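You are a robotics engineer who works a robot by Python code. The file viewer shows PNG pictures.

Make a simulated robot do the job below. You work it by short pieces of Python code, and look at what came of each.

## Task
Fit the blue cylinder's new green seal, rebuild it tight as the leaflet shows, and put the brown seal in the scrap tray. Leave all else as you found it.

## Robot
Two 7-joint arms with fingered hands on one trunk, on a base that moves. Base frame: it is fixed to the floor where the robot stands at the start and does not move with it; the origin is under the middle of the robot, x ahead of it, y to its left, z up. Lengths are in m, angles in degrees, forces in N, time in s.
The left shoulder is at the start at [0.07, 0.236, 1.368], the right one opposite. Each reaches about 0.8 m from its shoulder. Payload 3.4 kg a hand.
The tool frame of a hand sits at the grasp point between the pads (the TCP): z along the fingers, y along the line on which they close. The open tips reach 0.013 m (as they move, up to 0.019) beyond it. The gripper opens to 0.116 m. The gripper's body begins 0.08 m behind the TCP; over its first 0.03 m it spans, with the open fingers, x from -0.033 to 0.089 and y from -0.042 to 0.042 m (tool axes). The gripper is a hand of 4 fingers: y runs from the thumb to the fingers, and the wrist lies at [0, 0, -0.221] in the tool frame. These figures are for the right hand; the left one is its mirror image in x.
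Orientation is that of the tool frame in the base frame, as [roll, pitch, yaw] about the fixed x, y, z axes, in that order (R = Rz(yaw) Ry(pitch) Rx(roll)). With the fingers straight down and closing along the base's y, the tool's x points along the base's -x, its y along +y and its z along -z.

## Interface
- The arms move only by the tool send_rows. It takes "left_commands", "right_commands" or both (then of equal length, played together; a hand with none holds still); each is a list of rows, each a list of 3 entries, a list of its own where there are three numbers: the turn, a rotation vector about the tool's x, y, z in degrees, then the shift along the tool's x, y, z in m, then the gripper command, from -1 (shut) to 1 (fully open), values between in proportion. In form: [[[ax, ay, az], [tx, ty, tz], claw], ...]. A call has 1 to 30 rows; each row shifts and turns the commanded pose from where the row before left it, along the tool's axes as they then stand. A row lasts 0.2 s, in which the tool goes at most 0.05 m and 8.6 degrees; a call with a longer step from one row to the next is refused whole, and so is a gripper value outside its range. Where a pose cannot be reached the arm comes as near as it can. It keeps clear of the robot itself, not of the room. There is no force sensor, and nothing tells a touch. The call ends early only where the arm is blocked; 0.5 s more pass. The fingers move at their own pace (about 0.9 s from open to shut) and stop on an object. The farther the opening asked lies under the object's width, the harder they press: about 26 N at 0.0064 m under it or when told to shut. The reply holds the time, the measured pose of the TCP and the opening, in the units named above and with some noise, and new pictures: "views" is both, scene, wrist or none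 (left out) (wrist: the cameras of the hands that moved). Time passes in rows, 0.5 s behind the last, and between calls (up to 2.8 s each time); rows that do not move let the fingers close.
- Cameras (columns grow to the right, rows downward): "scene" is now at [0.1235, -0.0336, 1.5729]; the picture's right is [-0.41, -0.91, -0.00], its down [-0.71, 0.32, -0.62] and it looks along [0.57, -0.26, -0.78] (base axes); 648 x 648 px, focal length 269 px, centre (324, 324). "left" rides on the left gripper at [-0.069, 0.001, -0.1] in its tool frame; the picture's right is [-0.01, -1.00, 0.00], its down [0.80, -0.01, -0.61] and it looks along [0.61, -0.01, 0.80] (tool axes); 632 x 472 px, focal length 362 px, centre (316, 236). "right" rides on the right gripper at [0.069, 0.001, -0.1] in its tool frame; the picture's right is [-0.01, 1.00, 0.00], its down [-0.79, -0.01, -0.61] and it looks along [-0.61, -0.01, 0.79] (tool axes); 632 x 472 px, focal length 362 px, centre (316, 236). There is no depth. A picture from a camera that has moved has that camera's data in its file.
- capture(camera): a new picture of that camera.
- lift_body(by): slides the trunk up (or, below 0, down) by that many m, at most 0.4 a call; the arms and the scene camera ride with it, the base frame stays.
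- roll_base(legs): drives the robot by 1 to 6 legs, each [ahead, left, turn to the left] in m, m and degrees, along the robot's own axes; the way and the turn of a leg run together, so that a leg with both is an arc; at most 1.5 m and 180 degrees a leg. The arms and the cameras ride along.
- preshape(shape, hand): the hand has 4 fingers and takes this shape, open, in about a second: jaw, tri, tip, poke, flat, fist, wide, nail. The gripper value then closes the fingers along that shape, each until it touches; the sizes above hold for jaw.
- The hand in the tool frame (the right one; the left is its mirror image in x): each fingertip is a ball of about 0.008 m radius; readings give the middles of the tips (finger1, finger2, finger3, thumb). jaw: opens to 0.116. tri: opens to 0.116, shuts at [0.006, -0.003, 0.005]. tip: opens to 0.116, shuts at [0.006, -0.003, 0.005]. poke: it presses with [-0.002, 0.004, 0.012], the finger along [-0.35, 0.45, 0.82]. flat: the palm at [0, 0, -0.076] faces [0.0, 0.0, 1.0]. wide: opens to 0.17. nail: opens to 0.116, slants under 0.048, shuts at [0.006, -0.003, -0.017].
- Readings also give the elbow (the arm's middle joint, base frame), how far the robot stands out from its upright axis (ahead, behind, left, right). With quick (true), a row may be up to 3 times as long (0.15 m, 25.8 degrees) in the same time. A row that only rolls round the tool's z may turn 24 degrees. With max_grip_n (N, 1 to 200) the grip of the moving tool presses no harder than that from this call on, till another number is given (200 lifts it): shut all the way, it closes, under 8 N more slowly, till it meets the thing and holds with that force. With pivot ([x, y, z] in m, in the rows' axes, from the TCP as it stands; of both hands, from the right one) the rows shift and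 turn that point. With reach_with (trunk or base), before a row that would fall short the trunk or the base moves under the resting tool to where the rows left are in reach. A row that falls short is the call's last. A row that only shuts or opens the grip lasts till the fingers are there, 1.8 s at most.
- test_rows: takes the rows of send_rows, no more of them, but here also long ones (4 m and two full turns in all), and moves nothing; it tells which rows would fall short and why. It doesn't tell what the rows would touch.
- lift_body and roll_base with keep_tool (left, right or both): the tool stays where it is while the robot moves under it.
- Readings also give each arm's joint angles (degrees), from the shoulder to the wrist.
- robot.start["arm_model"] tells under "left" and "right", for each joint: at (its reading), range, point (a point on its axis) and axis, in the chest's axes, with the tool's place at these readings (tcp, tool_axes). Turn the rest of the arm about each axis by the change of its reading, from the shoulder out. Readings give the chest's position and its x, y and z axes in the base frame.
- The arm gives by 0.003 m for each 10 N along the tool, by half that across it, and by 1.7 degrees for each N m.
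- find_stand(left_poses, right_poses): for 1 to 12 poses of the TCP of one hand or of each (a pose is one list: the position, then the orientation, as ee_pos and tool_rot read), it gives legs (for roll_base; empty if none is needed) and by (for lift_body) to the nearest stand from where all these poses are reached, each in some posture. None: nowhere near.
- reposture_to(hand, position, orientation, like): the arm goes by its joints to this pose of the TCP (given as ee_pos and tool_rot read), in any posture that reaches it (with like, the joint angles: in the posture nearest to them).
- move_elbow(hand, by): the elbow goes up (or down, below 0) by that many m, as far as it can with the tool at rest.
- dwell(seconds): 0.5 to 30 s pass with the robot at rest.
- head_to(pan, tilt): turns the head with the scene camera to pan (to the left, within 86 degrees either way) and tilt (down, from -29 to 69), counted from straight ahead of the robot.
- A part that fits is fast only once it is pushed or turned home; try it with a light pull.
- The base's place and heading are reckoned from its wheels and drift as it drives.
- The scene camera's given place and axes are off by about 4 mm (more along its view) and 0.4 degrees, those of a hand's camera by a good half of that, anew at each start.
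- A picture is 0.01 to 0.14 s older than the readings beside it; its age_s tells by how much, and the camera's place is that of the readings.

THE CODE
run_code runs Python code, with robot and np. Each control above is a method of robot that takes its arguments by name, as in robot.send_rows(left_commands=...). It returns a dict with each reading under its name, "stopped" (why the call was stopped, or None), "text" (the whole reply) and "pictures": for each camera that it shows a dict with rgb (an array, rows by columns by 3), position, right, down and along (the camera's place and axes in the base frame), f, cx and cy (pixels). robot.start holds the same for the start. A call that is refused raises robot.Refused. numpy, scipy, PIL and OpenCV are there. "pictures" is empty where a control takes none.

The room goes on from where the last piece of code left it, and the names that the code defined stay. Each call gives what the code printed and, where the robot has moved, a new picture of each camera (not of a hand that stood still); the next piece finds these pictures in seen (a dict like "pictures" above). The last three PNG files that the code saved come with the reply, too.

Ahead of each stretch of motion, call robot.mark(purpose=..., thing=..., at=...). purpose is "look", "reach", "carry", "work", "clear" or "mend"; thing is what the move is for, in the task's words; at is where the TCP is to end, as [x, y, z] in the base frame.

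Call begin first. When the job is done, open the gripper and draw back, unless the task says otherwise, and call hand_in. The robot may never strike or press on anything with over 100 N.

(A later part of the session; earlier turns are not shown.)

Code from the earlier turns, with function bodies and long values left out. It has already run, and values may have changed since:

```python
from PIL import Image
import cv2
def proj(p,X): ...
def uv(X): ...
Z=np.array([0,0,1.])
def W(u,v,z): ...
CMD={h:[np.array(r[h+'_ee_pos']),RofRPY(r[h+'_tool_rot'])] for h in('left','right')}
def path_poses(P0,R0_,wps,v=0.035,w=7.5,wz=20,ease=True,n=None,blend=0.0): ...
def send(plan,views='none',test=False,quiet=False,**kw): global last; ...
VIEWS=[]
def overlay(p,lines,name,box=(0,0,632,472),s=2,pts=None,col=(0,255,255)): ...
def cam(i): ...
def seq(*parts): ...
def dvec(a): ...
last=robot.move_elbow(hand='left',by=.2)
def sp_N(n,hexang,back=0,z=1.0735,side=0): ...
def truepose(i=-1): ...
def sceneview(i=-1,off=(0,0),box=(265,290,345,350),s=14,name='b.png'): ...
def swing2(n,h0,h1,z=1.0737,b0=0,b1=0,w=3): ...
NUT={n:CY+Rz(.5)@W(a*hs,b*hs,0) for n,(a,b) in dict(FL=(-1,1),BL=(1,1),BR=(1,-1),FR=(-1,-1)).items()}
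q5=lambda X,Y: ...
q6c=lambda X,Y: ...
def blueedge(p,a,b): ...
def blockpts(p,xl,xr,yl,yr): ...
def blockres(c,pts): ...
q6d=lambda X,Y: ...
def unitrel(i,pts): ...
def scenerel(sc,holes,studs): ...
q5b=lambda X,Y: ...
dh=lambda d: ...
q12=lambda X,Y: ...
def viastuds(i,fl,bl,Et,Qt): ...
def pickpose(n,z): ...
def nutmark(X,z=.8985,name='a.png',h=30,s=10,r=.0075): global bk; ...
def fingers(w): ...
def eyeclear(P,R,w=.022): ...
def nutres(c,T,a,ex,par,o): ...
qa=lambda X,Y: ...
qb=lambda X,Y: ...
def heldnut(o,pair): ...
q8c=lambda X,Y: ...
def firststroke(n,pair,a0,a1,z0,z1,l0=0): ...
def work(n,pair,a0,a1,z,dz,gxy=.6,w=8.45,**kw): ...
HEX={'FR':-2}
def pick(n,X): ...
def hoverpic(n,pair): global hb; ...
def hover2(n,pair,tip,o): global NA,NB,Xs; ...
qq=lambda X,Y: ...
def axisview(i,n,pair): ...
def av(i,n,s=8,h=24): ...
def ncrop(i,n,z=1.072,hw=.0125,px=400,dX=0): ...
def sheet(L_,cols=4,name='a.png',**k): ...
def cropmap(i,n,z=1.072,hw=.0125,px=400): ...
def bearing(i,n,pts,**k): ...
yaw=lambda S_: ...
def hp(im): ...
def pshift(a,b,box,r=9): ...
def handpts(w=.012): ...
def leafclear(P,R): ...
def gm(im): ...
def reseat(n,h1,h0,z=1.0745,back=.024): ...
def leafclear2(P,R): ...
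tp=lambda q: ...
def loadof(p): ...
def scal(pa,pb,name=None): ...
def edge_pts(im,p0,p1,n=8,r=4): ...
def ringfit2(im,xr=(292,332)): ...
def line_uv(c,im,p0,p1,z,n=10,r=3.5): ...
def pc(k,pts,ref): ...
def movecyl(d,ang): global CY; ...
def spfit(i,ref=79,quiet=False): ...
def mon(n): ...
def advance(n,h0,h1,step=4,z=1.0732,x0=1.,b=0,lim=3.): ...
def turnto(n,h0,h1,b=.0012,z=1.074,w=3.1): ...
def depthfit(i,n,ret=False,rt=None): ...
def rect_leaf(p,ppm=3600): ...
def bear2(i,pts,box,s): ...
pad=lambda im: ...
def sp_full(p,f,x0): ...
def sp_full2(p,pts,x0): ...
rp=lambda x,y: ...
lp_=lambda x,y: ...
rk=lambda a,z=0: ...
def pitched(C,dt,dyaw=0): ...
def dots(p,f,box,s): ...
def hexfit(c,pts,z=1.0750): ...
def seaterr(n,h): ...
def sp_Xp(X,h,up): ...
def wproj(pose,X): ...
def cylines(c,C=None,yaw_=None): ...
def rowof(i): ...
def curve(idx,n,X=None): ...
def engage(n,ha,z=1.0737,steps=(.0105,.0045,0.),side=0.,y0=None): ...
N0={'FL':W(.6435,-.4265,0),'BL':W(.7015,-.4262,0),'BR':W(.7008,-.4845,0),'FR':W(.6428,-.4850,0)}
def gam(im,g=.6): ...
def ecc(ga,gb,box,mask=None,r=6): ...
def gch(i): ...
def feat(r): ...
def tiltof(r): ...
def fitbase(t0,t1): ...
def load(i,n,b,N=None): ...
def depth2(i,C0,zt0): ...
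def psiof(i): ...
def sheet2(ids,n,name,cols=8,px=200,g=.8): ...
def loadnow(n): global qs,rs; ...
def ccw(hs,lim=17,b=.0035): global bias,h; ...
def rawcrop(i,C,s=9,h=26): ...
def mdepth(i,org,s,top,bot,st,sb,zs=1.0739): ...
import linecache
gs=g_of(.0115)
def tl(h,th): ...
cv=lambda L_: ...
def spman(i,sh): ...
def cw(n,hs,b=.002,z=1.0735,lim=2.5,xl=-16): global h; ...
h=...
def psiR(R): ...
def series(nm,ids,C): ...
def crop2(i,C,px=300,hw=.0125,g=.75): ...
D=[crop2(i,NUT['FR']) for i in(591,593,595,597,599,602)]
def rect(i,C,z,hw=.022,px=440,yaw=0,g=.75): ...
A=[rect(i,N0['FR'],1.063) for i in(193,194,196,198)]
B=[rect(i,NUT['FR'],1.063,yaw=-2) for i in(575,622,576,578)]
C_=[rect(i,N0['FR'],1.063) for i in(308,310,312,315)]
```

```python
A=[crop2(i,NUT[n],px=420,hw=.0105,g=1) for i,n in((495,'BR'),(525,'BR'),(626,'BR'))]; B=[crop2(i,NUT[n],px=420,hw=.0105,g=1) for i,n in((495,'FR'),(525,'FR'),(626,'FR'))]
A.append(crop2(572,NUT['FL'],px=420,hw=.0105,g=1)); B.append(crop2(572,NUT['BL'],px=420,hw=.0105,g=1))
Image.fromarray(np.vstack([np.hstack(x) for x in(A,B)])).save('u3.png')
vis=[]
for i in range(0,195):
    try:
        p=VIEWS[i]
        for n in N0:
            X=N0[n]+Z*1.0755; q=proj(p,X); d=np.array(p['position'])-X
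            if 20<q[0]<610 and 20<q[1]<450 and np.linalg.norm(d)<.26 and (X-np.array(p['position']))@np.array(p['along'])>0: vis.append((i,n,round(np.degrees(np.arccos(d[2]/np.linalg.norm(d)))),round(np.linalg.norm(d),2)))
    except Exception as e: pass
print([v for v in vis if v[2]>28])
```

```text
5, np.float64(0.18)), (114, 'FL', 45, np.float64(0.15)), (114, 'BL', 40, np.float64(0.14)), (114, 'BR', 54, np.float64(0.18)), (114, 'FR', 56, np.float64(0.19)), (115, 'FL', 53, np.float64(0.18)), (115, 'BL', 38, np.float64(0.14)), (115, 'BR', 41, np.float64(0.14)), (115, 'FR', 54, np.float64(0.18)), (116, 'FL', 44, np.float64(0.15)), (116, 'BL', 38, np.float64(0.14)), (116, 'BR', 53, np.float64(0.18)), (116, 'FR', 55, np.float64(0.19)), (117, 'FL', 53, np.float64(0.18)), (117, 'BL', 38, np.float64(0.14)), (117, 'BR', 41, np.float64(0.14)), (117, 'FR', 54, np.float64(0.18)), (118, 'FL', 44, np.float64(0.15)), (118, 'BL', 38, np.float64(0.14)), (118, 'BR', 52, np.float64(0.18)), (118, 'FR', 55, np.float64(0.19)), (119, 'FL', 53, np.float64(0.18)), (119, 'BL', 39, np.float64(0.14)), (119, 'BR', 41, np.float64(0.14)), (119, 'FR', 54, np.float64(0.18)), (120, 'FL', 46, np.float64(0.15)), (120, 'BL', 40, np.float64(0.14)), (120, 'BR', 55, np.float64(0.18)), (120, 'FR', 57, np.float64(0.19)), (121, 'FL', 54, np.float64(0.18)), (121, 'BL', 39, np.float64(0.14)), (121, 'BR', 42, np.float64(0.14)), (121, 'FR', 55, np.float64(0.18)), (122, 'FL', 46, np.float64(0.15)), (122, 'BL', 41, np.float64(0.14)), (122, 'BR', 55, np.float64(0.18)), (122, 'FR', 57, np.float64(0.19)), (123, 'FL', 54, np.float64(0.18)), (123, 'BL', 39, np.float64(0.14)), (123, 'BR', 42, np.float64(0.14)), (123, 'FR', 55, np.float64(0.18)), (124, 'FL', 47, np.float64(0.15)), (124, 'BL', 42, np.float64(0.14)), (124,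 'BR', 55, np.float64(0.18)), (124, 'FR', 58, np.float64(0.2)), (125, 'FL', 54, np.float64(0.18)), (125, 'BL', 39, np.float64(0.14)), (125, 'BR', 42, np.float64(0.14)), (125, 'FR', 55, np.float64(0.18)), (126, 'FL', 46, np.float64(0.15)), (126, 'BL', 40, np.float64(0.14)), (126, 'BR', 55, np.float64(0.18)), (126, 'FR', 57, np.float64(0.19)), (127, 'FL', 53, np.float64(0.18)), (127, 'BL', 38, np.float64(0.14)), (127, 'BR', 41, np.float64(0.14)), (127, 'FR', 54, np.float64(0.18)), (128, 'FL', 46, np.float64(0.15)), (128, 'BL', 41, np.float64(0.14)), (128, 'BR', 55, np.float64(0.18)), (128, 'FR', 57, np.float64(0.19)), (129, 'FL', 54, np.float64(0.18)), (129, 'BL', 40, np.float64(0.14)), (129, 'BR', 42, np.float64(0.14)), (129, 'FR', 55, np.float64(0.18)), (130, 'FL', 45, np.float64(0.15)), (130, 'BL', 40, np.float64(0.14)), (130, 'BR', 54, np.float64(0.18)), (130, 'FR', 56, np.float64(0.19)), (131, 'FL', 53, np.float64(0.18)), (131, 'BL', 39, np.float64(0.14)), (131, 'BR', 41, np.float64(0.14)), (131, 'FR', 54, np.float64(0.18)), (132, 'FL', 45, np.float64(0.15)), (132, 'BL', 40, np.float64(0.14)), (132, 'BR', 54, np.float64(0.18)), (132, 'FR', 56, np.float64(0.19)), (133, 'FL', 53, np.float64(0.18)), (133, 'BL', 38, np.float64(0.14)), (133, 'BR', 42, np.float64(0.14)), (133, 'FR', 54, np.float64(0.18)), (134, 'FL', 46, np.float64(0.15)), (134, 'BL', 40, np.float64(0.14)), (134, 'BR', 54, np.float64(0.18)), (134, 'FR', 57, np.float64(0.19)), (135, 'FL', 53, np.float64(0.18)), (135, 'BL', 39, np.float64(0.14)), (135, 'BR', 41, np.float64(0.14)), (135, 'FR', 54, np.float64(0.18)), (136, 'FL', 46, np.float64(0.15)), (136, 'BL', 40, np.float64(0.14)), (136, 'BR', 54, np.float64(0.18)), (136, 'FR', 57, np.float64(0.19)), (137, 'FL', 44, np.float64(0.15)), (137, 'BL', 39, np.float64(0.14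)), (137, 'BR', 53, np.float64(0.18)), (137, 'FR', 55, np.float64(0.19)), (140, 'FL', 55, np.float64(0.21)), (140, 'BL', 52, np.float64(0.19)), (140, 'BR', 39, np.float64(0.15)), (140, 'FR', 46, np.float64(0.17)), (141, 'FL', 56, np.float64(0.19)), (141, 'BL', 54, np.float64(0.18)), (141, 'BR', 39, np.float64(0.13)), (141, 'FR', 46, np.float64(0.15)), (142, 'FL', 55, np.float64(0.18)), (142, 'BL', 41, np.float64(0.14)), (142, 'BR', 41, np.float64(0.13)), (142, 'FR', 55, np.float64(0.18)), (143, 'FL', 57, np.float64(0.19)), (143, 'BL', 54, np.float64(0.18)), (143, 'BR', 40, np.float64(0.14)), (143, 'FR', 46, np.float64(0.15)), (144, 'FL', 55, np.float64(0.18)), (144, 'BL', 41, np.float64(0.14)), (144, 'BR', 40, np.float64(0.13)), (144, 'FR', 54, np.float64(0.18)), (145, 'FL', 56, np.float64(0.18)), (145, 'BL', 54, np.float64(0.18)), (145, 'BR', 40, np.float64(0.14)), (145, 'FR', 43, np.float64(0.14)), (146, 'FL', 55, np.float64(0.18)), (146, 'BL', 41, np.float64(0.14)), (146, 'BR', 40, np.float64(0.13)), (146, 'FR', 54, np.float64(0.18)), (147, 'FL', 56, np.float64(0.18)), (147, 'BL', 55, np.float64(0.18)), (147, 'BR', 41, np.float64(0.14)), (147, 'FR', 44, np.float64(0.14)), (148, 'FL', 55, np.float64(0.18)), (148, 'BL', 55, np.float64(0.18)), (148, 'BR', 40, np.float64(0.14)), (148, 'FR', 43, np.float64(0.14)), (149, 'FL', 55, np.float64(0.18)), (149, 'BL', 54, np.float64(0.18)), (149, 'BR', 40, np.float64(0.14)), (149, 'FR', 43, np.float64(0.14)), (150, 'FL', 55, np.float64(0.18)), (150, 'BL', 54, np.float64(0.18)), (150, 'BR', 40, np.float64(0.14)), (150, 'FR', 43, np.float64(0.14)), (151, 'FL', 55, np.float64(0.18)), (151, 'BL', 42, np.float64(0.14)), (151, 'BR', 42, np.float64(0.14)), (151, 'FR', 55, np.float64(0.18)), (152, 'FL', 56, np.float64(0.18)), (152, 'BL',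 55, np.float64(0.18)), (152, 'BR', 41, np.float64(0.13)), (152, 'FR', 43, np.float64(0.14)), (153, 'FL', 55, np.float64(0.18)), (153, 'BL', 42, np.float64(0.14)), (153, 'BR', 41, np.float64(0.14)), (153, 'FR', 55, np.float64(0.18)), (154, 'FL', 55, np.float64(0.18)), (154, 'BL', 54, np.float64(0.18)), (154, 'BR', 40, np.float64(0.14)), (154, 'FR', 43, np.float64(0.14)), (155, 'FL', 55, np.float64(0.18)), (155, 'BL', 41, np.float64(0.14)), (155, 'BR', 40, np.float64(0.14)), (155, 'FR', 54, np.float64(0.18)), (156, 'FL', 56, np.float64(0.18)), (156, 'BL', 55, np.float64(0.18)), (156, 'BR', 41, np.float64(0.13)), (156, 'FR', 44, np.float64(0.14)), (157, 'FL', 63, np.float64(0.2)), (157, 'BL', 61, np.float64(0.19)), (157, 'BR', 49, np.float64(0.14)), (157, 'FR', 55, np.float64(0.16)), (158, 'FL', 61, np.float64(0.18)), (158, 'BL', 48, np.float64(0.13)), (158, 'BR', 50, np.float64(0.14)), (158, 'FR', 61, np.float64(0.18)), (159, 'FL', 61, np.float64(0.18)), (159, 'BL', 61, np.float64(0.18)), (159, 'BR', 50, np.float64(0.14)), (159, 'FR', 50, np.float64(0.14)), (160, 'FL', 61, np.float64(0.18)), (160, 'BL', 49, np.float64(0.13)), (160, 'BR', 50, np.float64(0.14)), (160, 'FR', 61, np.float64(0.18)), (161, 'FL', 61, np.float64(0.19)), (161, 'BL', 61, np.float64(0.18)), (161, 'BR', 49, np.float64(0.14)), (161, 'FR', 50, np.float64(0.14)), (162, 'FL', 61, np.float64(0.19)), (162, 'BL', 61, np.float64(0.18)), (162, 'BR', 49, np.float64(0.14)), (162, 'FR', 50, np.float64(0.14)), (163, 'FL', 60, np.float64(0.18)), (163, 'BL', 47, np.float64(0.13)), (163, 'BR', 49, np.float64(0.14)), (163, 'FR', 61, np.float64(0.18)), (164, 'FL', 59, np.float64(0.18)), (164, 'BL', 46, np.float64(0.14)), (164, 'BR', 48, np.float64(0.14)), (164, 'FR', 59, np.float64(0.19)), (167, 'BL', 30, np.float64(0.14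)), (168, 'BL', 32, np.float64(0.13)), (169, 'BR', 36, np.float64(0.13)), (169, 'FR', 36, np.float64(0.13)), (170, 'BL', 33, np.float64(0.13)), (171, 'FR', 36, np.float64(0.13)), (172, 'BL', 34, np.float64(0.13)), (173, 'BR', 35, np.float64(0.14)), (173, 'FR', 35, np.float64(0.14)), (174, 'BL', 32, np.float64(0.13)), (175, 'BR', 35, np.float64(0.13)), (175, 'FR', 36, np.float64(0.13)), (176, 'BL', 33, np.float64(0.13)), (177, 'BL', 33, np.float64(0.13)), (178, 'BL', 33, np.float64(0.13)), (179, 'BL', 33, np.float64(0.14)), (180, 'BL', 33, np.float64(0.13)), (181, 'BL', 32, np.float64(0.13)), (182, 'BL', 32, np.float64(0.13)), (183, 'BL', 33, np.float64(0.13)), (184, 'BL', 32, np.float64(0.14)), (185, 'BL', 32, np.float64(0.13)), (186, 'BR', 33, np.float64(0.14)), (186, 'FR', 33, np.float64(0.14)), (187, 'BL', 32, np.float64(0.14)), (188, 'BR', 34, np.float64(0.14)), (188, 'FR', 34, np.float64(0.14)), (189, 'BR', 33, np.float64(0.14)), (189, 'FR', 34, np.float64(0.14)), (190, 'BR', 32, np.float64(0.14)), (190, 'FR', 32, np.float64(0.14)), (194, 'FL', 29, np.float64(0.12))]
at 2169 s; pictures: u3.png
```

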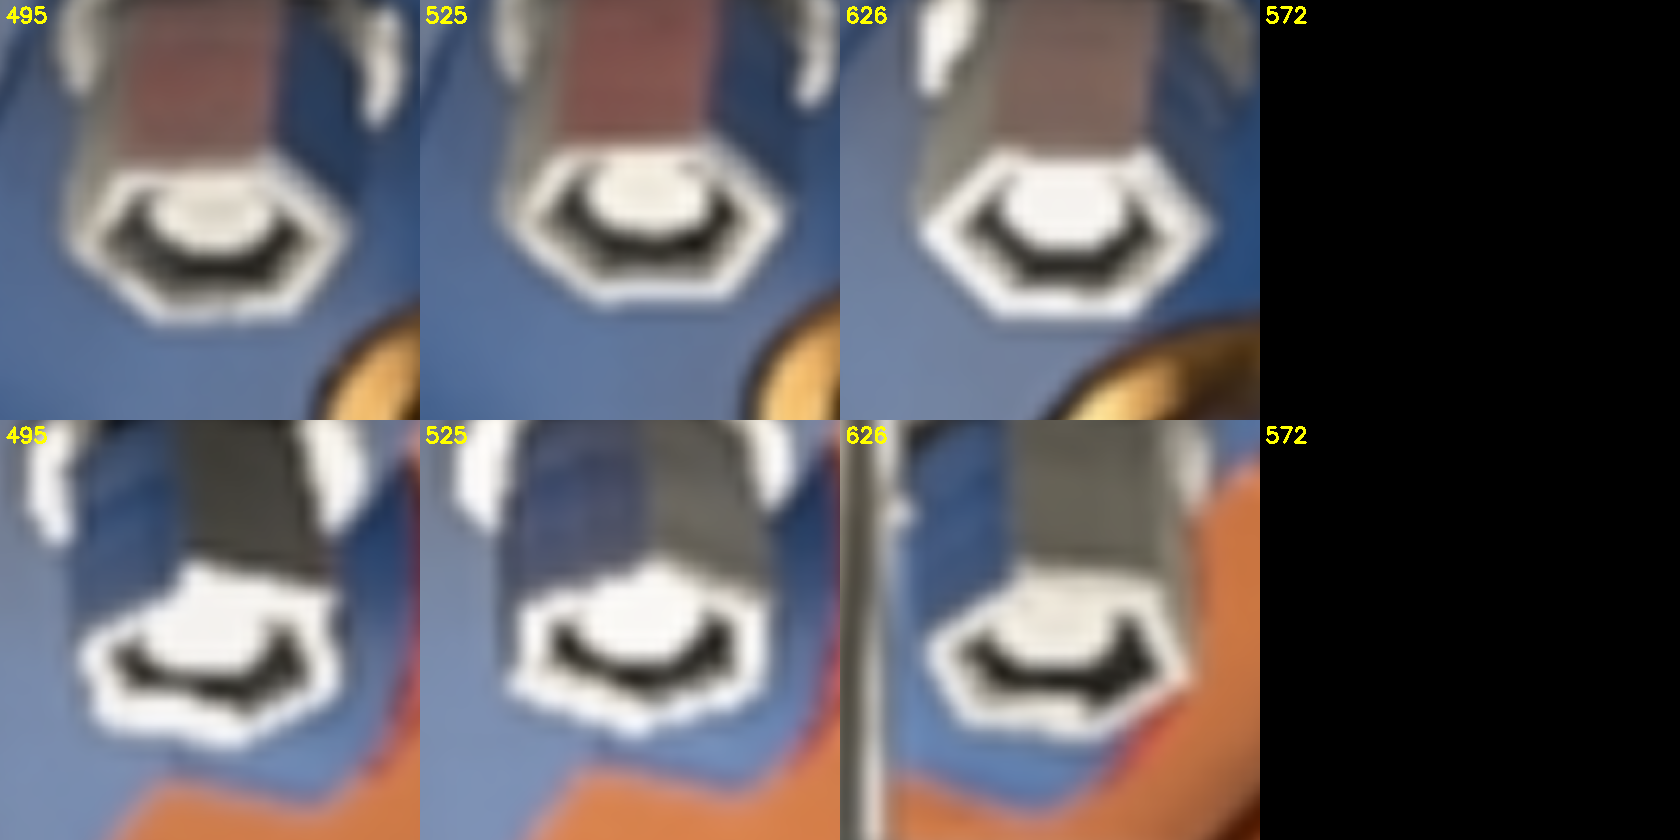

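```python
vis=[]
for i in range(0,95):
    try:
        p=VIEWS[i]
        for n in N0:
            X=N0[n]+Z*1.0755; q=proj(p,X); d=np.array(p['position'])-X
            if 20<q[0]<610 and 20<q[1]<450 and np.linalg.norm(d)<.26 and (X-np.array(p['position']))@np.array(p['along'])>0: vis.append('%d%s'%(i,n))
    except Exception as e: pass
print(' '.join(vis))
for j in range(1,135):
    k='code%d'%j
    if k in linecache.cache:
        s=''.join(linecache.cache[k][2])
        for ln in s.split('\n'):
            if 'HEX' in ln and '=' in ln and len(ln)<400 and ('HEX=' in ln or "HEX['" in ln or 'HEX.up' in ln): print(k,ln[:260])
```

```text
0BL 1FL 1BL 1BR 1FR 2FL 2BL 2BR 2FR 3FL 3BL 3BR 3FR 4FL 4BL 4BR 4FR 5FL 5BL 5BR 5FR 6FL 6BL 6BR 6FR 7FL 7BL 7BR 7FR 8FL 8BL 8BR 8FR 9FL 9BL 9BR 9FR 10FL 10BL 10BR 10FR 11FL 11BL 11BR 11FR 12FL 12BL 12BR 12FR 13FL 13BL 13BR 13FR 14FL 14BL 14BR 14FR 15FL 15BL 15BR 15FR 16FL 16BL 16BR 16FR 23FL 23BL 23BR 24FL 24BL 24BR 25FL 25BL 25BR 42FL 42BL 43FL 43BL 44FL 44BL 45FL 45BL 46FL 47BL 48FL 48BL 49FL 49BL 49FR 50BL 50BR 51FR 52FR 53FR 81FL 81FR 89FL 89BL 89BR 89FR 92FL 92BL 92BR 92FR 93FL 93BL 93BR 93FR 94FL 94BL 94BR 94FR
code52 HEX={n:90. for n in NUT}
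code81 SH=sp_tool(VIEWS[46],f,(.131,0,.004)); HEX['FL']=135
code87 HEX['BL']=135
at 2169 s; pictures: none, as the robot has not moved
```

```python
def ang(i,C): d=np.array(VIEWS[i]['position'])-C-Z*1.0755; return round(np.degrees(np.arccos(d[2]/np.linalg.norm(d)))),round(float(np.linalg.norm(d)),2)
for i in list(range(0,17))+[23,24,25,81,89,92,93,569,570,571,572]: print(i,[ang(i,N0[n]) for n in N0])
rows_=[]
for i in (1,2,5,12,16,89,92): rows_.append(np.hstack([crop2(i,N0[n],px=240,hw=.013,g=.9) for n in N0]))
Image.fromarray(np.vstack(rows_)).save('u4.png')
```

```text
0 [(18, 0.26), (12, 0.25), (24, 0.27), (27, 0.28)]
1 [(26, 0.26), (15, 0.24), (13, 0.24), (25, 0.26)]
2 [(25, 0.24), (25, 0.24), (12, 0.22), (13, 0.22)]
3 [(32, 0.2), (32, 0.2), (17, 0.17), (17, 0.17)]
4 [(34, 0.2), (29, 0.19), (11, 0.17), (23, 0.18)]
5 [(21, 0.17), (12, 0.17), (29, 0.19), (33, 0.19)]
6 [(17, 0.17), (32, 0.19), (31, 0.19), (16, 0.17)]
7 [(16, 0.17), (31, 0.19), (31, 0.19), (16, 0.17)]
8 [(15, 0.19), (29, 0.21), (29, 0.21), (15, 0.19)]
9 [(16, 0.18), (31, 0.2), (31, 0.2), (16, 0.18)]
10 [(32, 0.19), (17, 0.17), (17, 0.17), (32, 0.19)]
11 [(17, 0.17), (32, 0.2), (32, 0.2), (17, 0.17)]
12 [(16, 0.18), (30, 0.2), (30, 0.2), (16, 0.18)]
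13 [(12, 0.23), (24, 0.25), (24, 0.25), (12, 0.23)]
14 [(12, 0.23), (24, 0.25), (24, 0.25), (12, 0.23)]
15 [(13, 0.23), (12, 0.23), (25, 0.25), (25, 0.25)]
16 [(82, 0.18), (82, 0.18), (84, 0.24), (84, 0.24)]
23 [(63, 0.2), (63, 0.2), (69, 0.25), (69, 0.25)]
24 [(62, 0.18), (61, 0.18), (68, 0.23), (68, 0.23)]
25 [(62, 0.18), (61, 0.18), (68, 0.23), (68, 0.23)]
81 [(5, 0.25), (14, 0.26), (15, 0.26), (8, 0.26)]
89 [(7, 0.25), (15, 0.26), (14, 0.26), (7, 0.25)]
92 [(49, 0.19), (35, 0.15), (42, 0.17), (52, 0.2)]
93 [(55, 0.18), (41, 0.13), (49, 0.15), (59, 0.19)]
569 [(63, 0.23), (61, 0.21), (51, 0.17), (57, 0.19)]
570 [(62, 0.22), (56, 0.19), (47, 0.15), (57, 0.19)]
571 [(58, 0.26), (57, 0.25), (63, 0.3), (64, 0.31)]
572 [(97, 0.43), (97, 0.45), (96, 0.51), (96, 0.48)]
at 2169 s; pictures: u4.png
```

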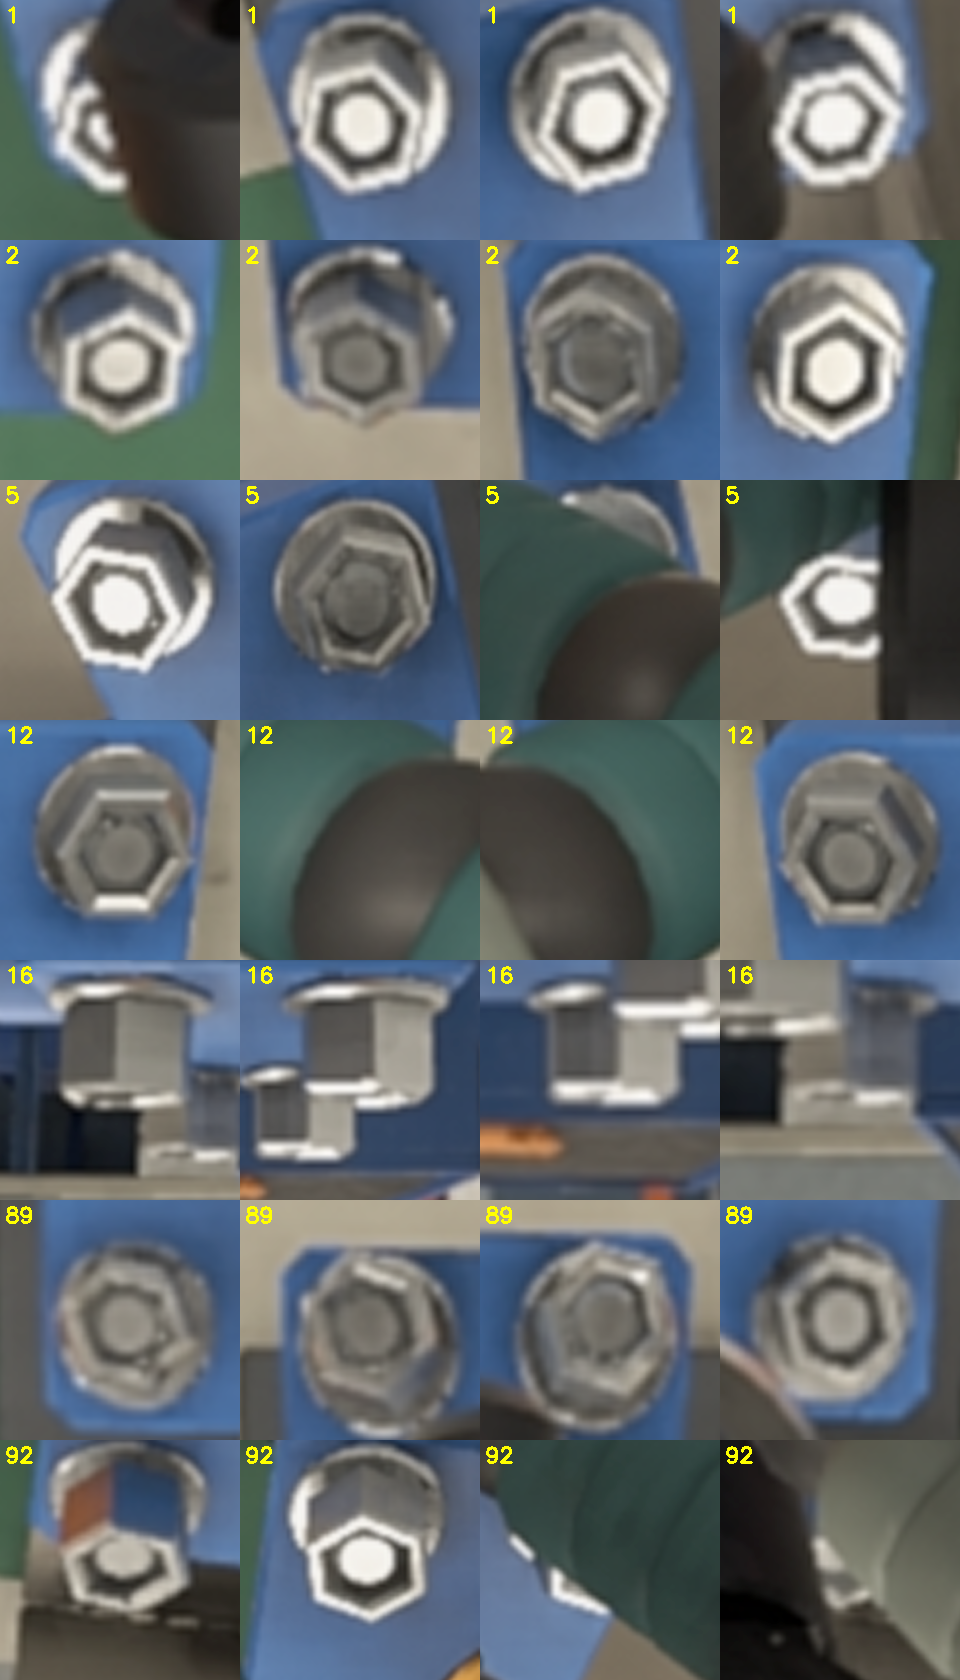

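```python
import io as _io, contextlib
N_=dict(NUT); NUT.update(N0); res={n:[] for n in N0}
for i in list(range(92,165,2))+[23,24,25]:
    for n in N0:
        if n=='BL' and i>93: continue
        if n=='BR' and i>141: continue
        a_,_d=ang(i,N0[n]); q=proj(VIEWS[i],N0[n]+Z*1.0755)
        if a_<38 or not(20<q[0]<610 and 20<q[1]<445): continue
        b=_io.StringIO()
        with contextlib.redirect_stdout(b):
            try: x,y=depthfit(i,n,rt=3.1)
            except Exception: continue
        sc_=float(b.getvalue().split('score')[1])
        if sc_>.3 and 5.9<x[3]<6.9: res[n].append((i,a_,round(float(y[0]),2),round(x[2]%60),sc_))
NUT.update(N_)
for n in res: print(n,len(res[n]),np.median([r[2] for r in res[n]]) if res[n] else '',res[n][:14])
```

```text
FL 9 1.72 [(92, 49, 1.82, 22, 0.52), (94, 55, 1.8, 21, 0.52), (96, 55, 1.69, 21, 0.47), (100, 55, 1.78, 21, 0.5), (102, 55, 1.72, 20, 0.47), (112, 57, 1.89, 21, 0.47), (23, 63, 1.54, 33, 0.45), (24, 62, 1.61, 33, 0.49), (25, 62, 1.61, 33, 0.49)]
BL 0  []
BR 3 1.67 [(98, 55, 1.63, 21, 0.38), (116, 53, 1.67, 25, 0.31), (140, 39, 1.83, 19, 0.63)]
FR 5 1.7 [(140, 46, 1.82, 18, 0.41), (142, 55, 1.7, 22, 0.36), (144, 54, 1.84, 17, 0.4), (146, 54, 0.53, 14, 0.36), (160, 61, 0.79, 13, 0.34)]
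at 2169 s; pictures: none, as the robot has not moved
```

```python
def sh(ids,C,px=200): 
    ims=[crop2(i,C,px=px,hw=.0125,g=.7) for i in ids]
    while len(ims)%9: ims.append(ims[0]*0)
    return np.vstack([np.hstack(ims[k:k+9]) for k in range(0,len(ims),9)])
Image.fromarray(np.vstack([sh(range(336,345),W(.6425,-.4262,0)),sh(range(358,376),N0['BR']),sh(range(387,405),W(.7003,-.4265,0))])).save('u5.png')
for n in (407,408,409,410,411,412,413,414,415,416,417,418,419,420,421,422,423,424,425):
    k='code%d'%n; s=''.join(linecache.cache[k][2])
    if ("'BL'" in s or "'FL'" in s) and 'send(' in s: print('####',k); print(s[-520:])
```

```text
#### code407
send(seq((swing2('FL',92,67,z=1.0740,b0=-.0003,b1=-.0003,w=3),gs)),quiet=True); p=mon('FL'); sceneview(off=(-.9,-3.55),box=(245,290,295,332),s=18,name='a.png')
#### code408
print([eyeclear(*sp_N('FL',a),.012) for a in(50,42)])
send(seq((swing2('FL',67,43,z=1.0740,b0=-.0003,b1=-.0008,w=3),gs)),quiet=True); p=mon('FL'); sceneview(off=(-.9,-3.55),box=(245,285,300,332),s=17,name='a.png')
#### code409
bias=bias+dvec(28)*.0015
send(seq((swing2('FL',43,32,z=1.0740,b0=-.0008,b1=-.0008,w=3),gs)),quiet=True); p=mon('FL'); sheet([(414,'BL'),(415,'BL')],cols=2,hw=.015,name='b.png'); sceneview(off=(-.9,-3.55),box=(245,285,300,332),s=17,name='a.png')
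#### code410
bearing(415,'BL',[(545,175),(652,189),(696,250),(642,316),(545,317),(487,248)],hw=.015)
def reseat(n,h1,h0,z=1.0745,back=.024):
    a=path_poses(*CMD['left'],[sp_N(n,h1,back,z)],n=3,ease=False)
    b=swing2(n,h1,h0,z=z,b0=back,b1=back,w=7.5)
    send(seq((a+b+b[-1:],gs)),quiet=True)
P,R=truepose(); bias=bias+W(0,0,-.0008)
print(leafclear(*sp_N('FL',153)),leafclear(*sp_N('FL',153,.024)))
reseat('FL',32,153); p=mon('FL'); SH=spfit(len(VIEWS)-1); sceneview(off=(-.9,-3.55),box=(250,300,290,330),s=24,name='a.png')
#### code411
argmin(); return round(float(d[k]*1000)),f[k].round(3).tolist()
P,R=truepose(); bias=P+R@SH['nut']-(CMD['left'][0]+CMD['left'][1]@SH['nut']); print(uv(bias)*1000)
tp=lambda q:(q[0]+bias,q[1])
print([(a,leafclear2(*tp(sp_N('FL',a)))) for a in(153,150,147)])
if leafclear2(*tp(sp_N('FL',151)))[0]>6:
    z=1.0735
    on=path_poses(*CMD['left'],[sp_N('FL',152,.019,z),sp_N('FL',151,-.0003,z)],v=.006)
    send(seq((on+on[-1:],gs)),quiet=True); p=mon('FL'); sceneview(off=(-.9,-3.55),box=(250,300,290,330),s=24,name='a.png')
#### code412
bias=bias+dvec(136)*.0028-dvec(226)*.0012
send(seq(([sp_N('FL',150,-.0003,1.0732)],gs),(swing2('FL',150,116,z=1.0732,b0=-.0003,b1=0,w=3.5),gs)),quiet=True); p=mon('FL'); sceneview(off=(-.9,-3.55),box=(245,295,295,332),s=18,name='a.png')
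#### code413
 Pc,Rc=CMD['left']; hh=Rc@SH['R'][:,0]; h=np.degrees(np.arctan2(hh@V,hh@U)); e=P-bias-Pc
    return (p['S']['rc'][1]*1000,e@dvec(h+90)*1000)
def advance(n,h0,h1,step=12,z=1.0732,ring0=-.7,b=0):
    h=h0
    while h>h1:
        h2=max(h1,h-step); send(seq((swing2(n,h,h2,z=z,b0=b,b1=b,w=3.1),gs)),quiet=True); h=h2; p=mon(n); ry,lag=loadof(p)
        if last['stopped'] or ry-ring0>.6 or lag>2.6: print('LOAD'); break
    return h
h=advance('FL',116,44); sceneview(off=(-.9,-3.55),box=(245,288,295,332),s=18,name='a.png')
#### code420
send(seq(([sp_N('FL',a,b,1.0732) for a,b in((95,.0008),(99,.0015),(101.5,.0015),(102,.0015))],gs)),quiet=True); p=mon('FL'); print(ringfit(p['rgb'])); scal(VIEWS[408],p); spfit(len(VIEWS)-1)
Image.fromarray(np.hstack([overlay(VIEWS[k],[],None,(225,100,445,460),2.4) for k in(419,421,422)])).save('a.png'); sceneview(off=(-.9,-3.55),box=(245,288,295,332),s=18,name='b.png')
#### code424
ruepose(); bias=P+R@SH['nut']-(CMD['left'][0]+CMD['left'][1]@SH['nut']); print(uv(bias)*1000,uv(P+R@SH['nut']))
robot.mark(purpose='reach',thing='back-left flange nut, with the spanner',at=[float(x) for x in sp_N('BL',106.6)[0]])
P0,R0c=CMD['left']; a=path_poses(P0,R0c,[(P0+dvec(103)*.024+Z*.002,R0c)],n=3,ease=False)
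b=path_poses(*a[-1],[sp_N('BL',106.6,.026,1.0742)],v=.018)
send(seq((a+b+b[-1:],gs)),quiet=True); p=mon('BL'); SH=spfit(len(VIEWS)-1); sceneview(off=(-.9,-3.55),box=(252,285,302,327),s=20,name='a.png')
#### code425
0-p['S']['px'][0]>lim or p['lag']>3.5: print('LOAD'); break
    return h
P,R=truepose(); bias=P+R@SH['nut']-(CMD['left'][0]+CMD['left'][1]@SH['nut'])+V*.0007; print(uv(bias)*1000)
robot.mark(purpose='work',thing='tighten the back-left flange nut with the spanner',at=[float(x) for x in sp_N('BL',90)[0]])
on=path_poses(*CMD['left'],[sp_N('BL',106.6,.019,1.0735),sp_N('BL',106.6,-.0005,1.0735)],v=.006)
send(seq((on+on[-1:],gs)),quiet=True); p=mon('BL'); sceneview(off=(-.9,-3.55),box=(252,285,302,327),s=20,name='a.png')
at 2169 s; pictures: u5.png
```

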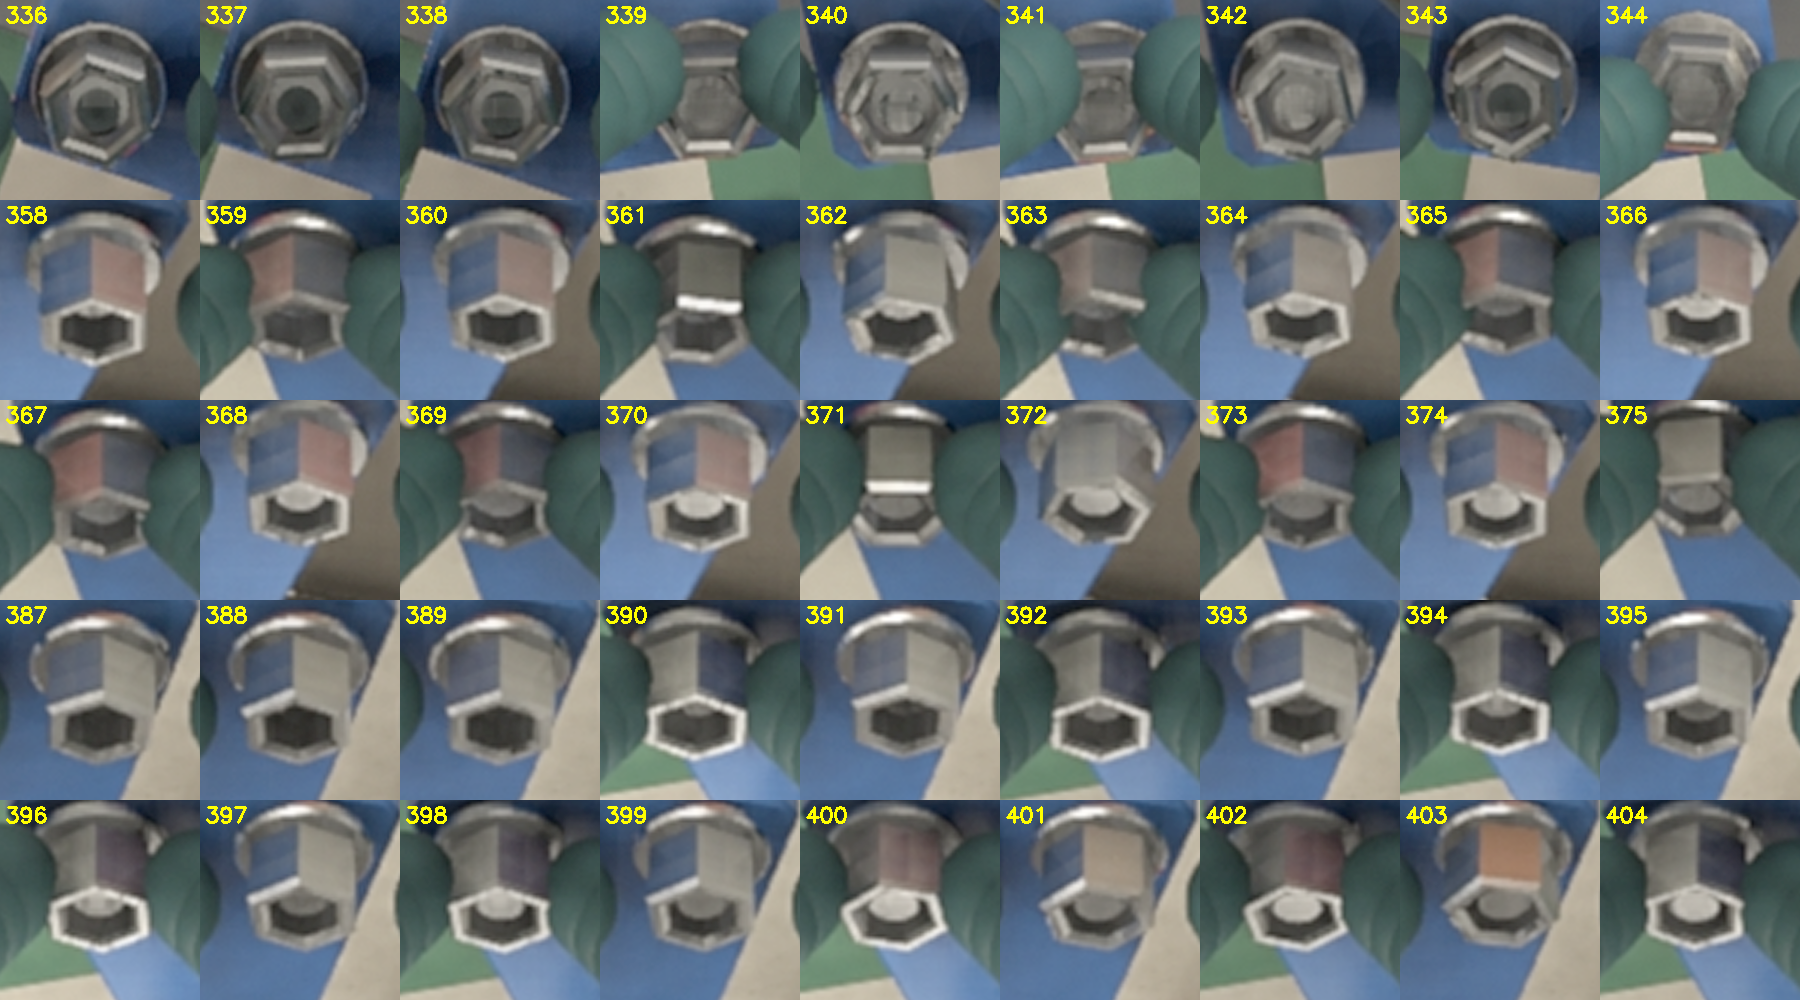

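```python
send(seq((swing2('FR',h,-76.5,z=1.0738,b0=.003,b1=.003,w=4),gs)),quiet=True,max_grip_n=60); p=mon('FR'); h=-76.5; x=loadnow('FR'); prev=x[1]
if x[3]>-21 and x[1]<3.5:
  for h2 in(-79,-81.5,-84,-86.5):
    p=turnto('FR',h,h2,b=.003,z=1.0738,w=4); h=h2; x=loadnow('FR')
    if last['stopped'] or x[1]>3.7 or x[1]-prev>.5 or x[3]<-22 or p['S']['px'][1]<-7: print('STOP'); break
    prev=x[1]
print(leafclear2(*CMD['left']))
Image.fromarray(np.hstack([overlay(VIEWS[k],[],None,(220,110,400,300),3) for k in(523,659,-1)])).save('v1.png')
```

```text
view 660
  cmd -76.5 jaw -71.2 lag [0.1 5.9 0.4] seat-nut [   3.     0.8 1073.6] ring px [-19.1  -3.6] tips [19.5 10.9 -1.7 -9.9] tilt [ 5.7 -1.2]
   load (-71.2, 3.02, -0.47, -19.1)
view 661
  cmd -79.0 jaw -73.7 lag [-0.3  5.7  0.3] seat-nut [   2.7    0.4 1073. ] ring px [-20.1  -3.5] tips [ 21.   10.9  -3.6 -10.3] tilt [ 5.8 -1.1]
   load (-73.7, 3.09, -0.73, -20.1)
view 662
  cmd -81.5 jaw -76.6 lag [0.3 5.1 1.5] seat-nut [   3.1    0.4 1073.6] ring px [-19.2  -2.7] tips [ 21.   10.9  -3.2 -10.3] tilt [ 5.9 -1.2]
   load (-76.6, 3.18, -0.8, -19.2)
view 663
  cmd -84.0 jaw -78.6 lag [0.  6.2 1.6] seat-nut [   2.8    1.1 1073.6] ring px [-19.4  -2.8] tips [ 19.1  10.9  -3.  -10.3] tilt [ 5.9 -1.3]
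   load (-78.6, 3.19, -0.81, -19.4)
view 664
  cmd -86.5 jaw -80.7 lag [0.4 6.1 1.3] seat-nut [   3.3    0.5 1073.1] ring px [-23.8  -2.6] tips [22.2 12.4 -3.  -9.1] tilt [ 6.  -1.6]
   load (-80.7, 3.36, -0.65, -23.8)
STOP
(18, [-0.019, -0.04, -0.041, 0.011])
at 2175 s; pictures: scene, left, v1.png
```

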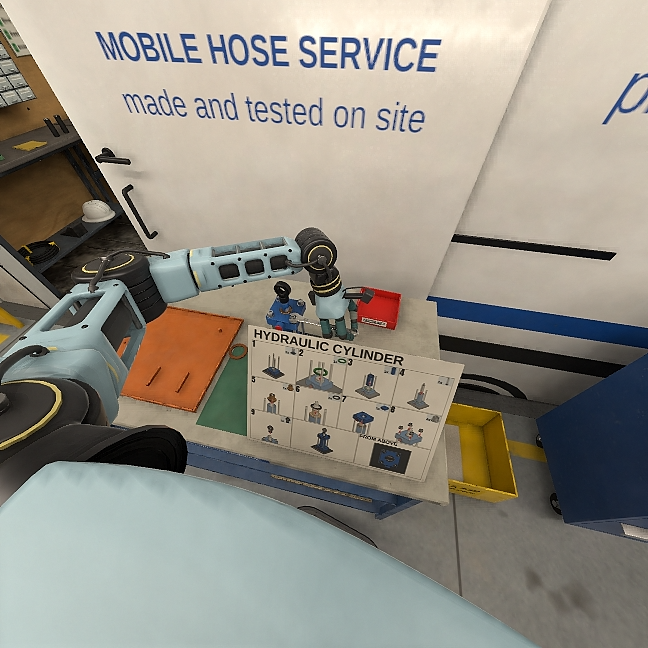

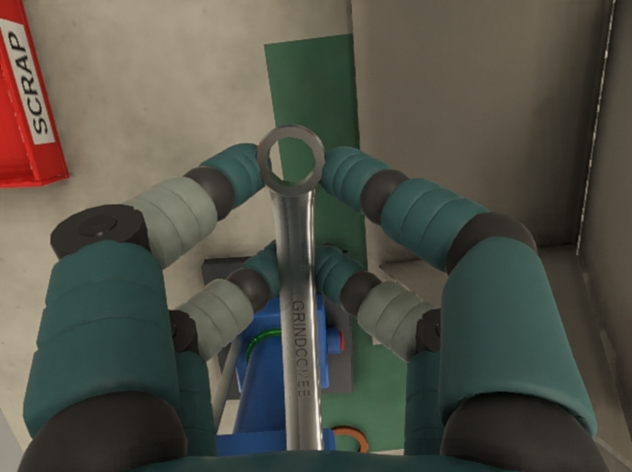

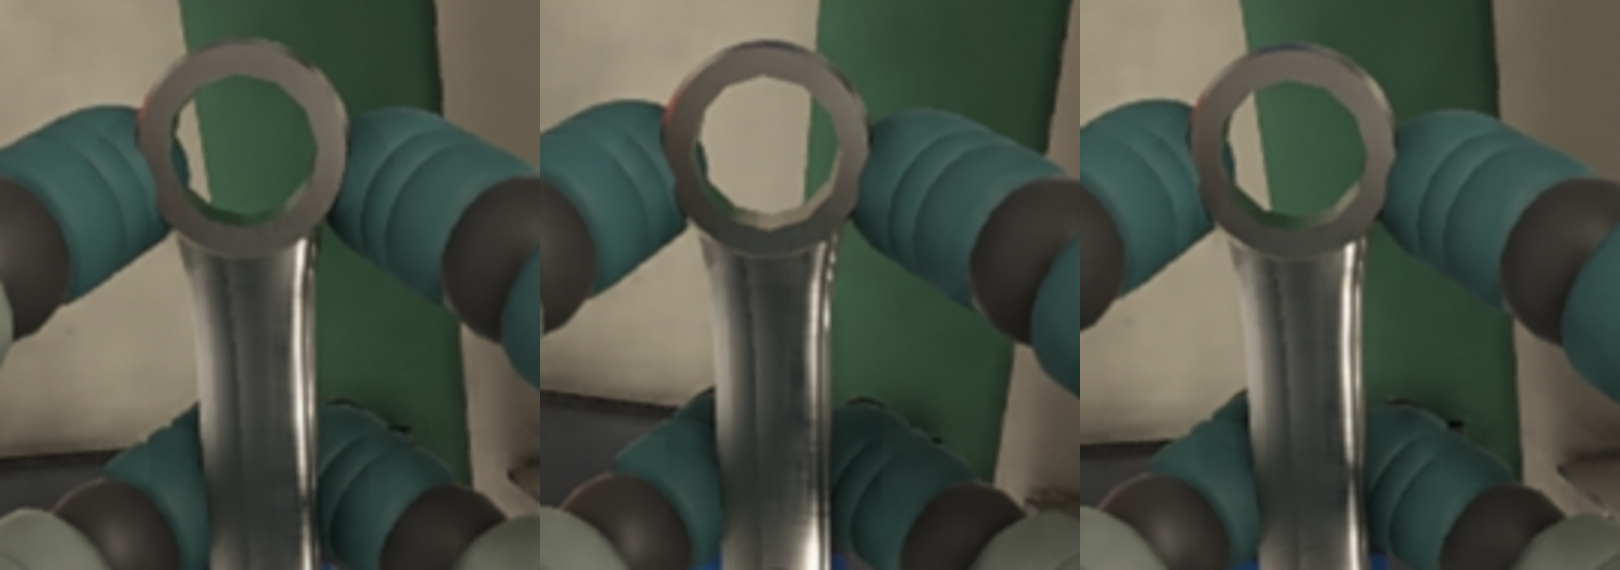

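```python
un=swing2('FR',h,-78,z=1.0742,b0=.003,b1=.003,w=3.5)
send(seq((un,gs)),quiet=True); p=mon('FR'); h=-78; loadnow('FR'); S_=spfit(len(VIEWS)-1)
a=path_poses(*CMD['left'],[sp_N('FR',-78,.025,1.075)],n=3,ease=False); hf_=-17.3
SH=spfit(641,quiet=True); bias=W(-.0003,.001,.001); b=swing2('FR',-78,hf_,z=1.0745,b0=.025,b1=.025,w=7.5)
if p['S']['px'][1]>-7:
    send(seq((a+b+b[-1:],gs)),quiet=True); p=mon('FR'); _=spfit(len(VIEWS)-1); print(seaterr('FR',hf_)); HEX['FR']=hf_; sceneview(off=(-.9,-3.55),box=(280,298,330,330),s=20,name='v2.png')
    Image.fromarray(np.hstack([overlay(VIEWS[k],[],None,(285,290,340,420),5) for k in(79,641,-1)])).save('v3.png')
```

```text
view 665
  cmd -78.0 jaw -75.9 lag [3.3 0.8 0.4] seat-nut [   5.8    0.6 1072.9] ring px [-9. -3.] tips [ 17.1  10.1  -3.8 -11.5] tilt [ 2.9 -1.3]
   load (-75.9, 0.25, -0.03, -9.0)
665 [('GR', [-9.5, -6.0], 0.43)] ring [-8.96 -2.97 -0.09] rot [ 0.03 -2.42  0.82] seat [119.5   3.9 -46.1]
view 666
  cmd -17.3 jaw -14.6 lag [ 1.8 -1.8  1. ] seat-nut [  25.8    0.7 1077.6] ring px [-8.3 -3.8] tips [ 17.1   9.3  -3.8 -11.3] tilt [ 3.  -1.3]
666 [('IN', [-5.9, -4.9], 0.54), ('CO', [-5.4, -5.0], 0.61), ('BE', [-8.4, -5.2], 0.49)] ring [-8.26 -3.76  0.26] rot [ 0.16 -0.91 -0.28] seat [118.2   1.  -49.7]
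[25.1 -6. ]
jaw seat [ 0.6688 -0.4917  1.0745]
at 2179 s; pictures: scene, left, v2.png, v3.png
```

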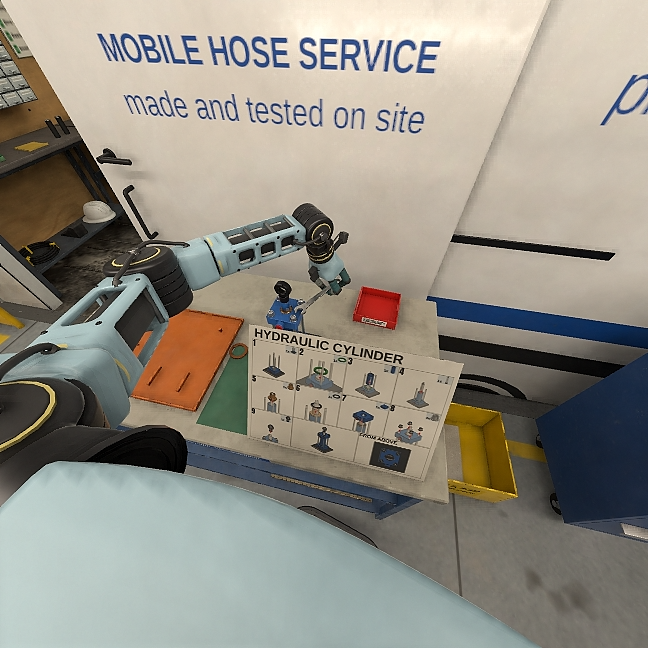

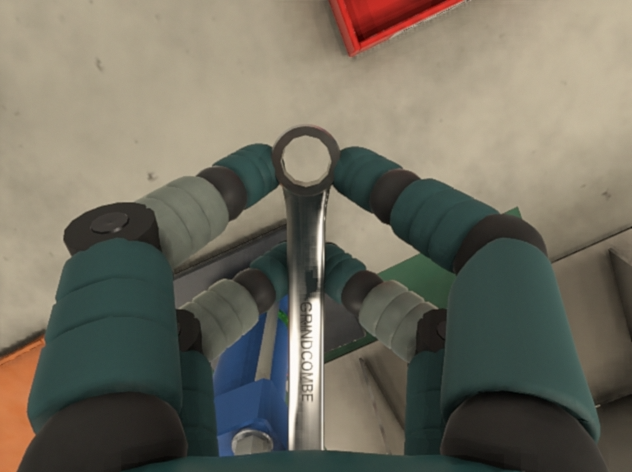

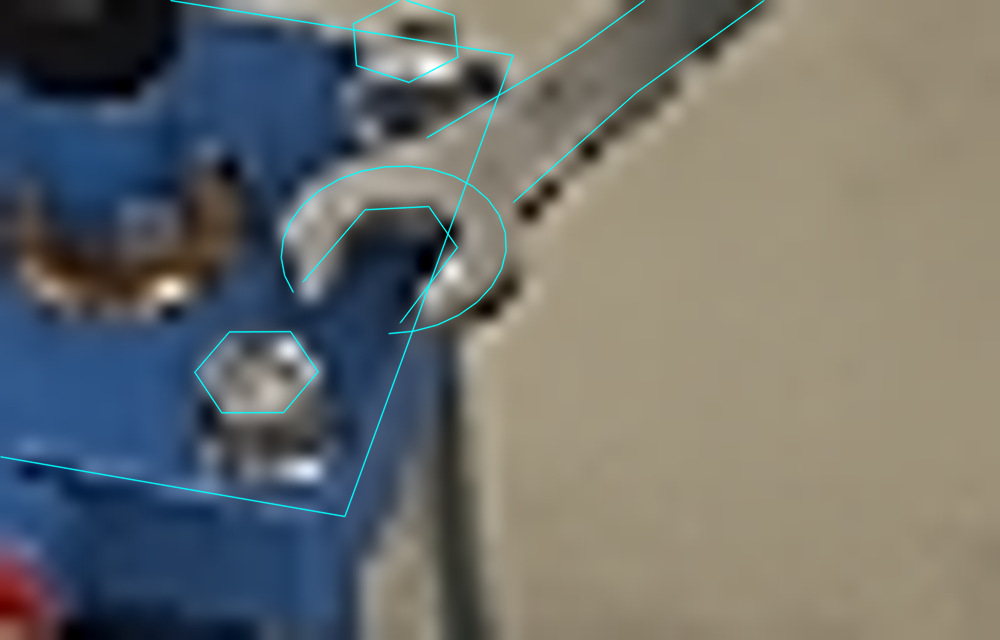

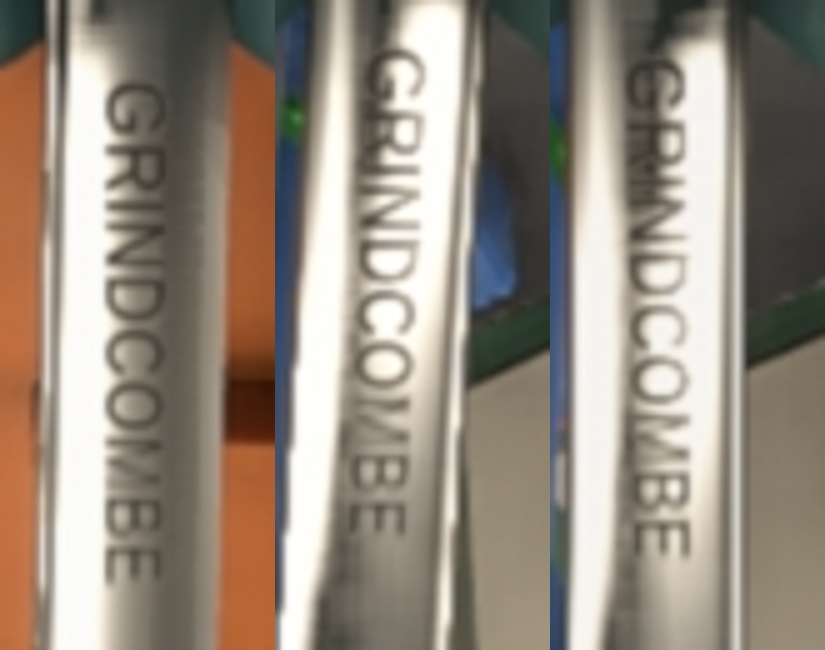

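```python
SH=spman(666,[((312,312),(-6.1,-4.8)),((312,402),(-4.4,-5.0))])
P,R=truepose(); bias=P+R@SH['nut']-(CMD['left'][0]+CMD['left'][1]@SH['nut']); print(uv(bias)*1000)
def serr(n,hh): P,R=truepose(); e=P+R@SH['nut']-NUT[n]; return np.round([e@dvec(hh)*1000,e@dvec(hh+90)*1000,e[2]*1000],1)
print(serr('FR',hf_))
send(seq((path_poses(*CMD['left'],[sp_N('FR',hf_,.020,1.0735),sp_N('FR',hf_,.0115,1.0735)],n=4,ease=False),gs)),quiet=True); p=mon('FR'); print(serr('FR',hf_))
sceneview(off=(-.9,-3.55),box=(280,298,330,330),s=20,name='v4.png')
```

```text
666 rot [-0.18 -0.68 -0.42] seat [118.    0.4 -50.1]
[-0.2496 -2.1365  1.04  ]
[  25.    -6.6 1078.1]
view 667
  cmd -17.3 jaw -15.6 lag [-0.5  0.3  2.1] seat-nut [  10.5    2.4 1076.6] ring px [-10.1  -3.3] tips [ 17.1   8.8  -2.1 -11.1] tilt [ 2.9 -1.2]
[  10.9   -0.3 1075.7]
jaw seat [ 0.6552 -0.4846  1.0757]
at 2181 s; pictures: scene, left, v4.png
```

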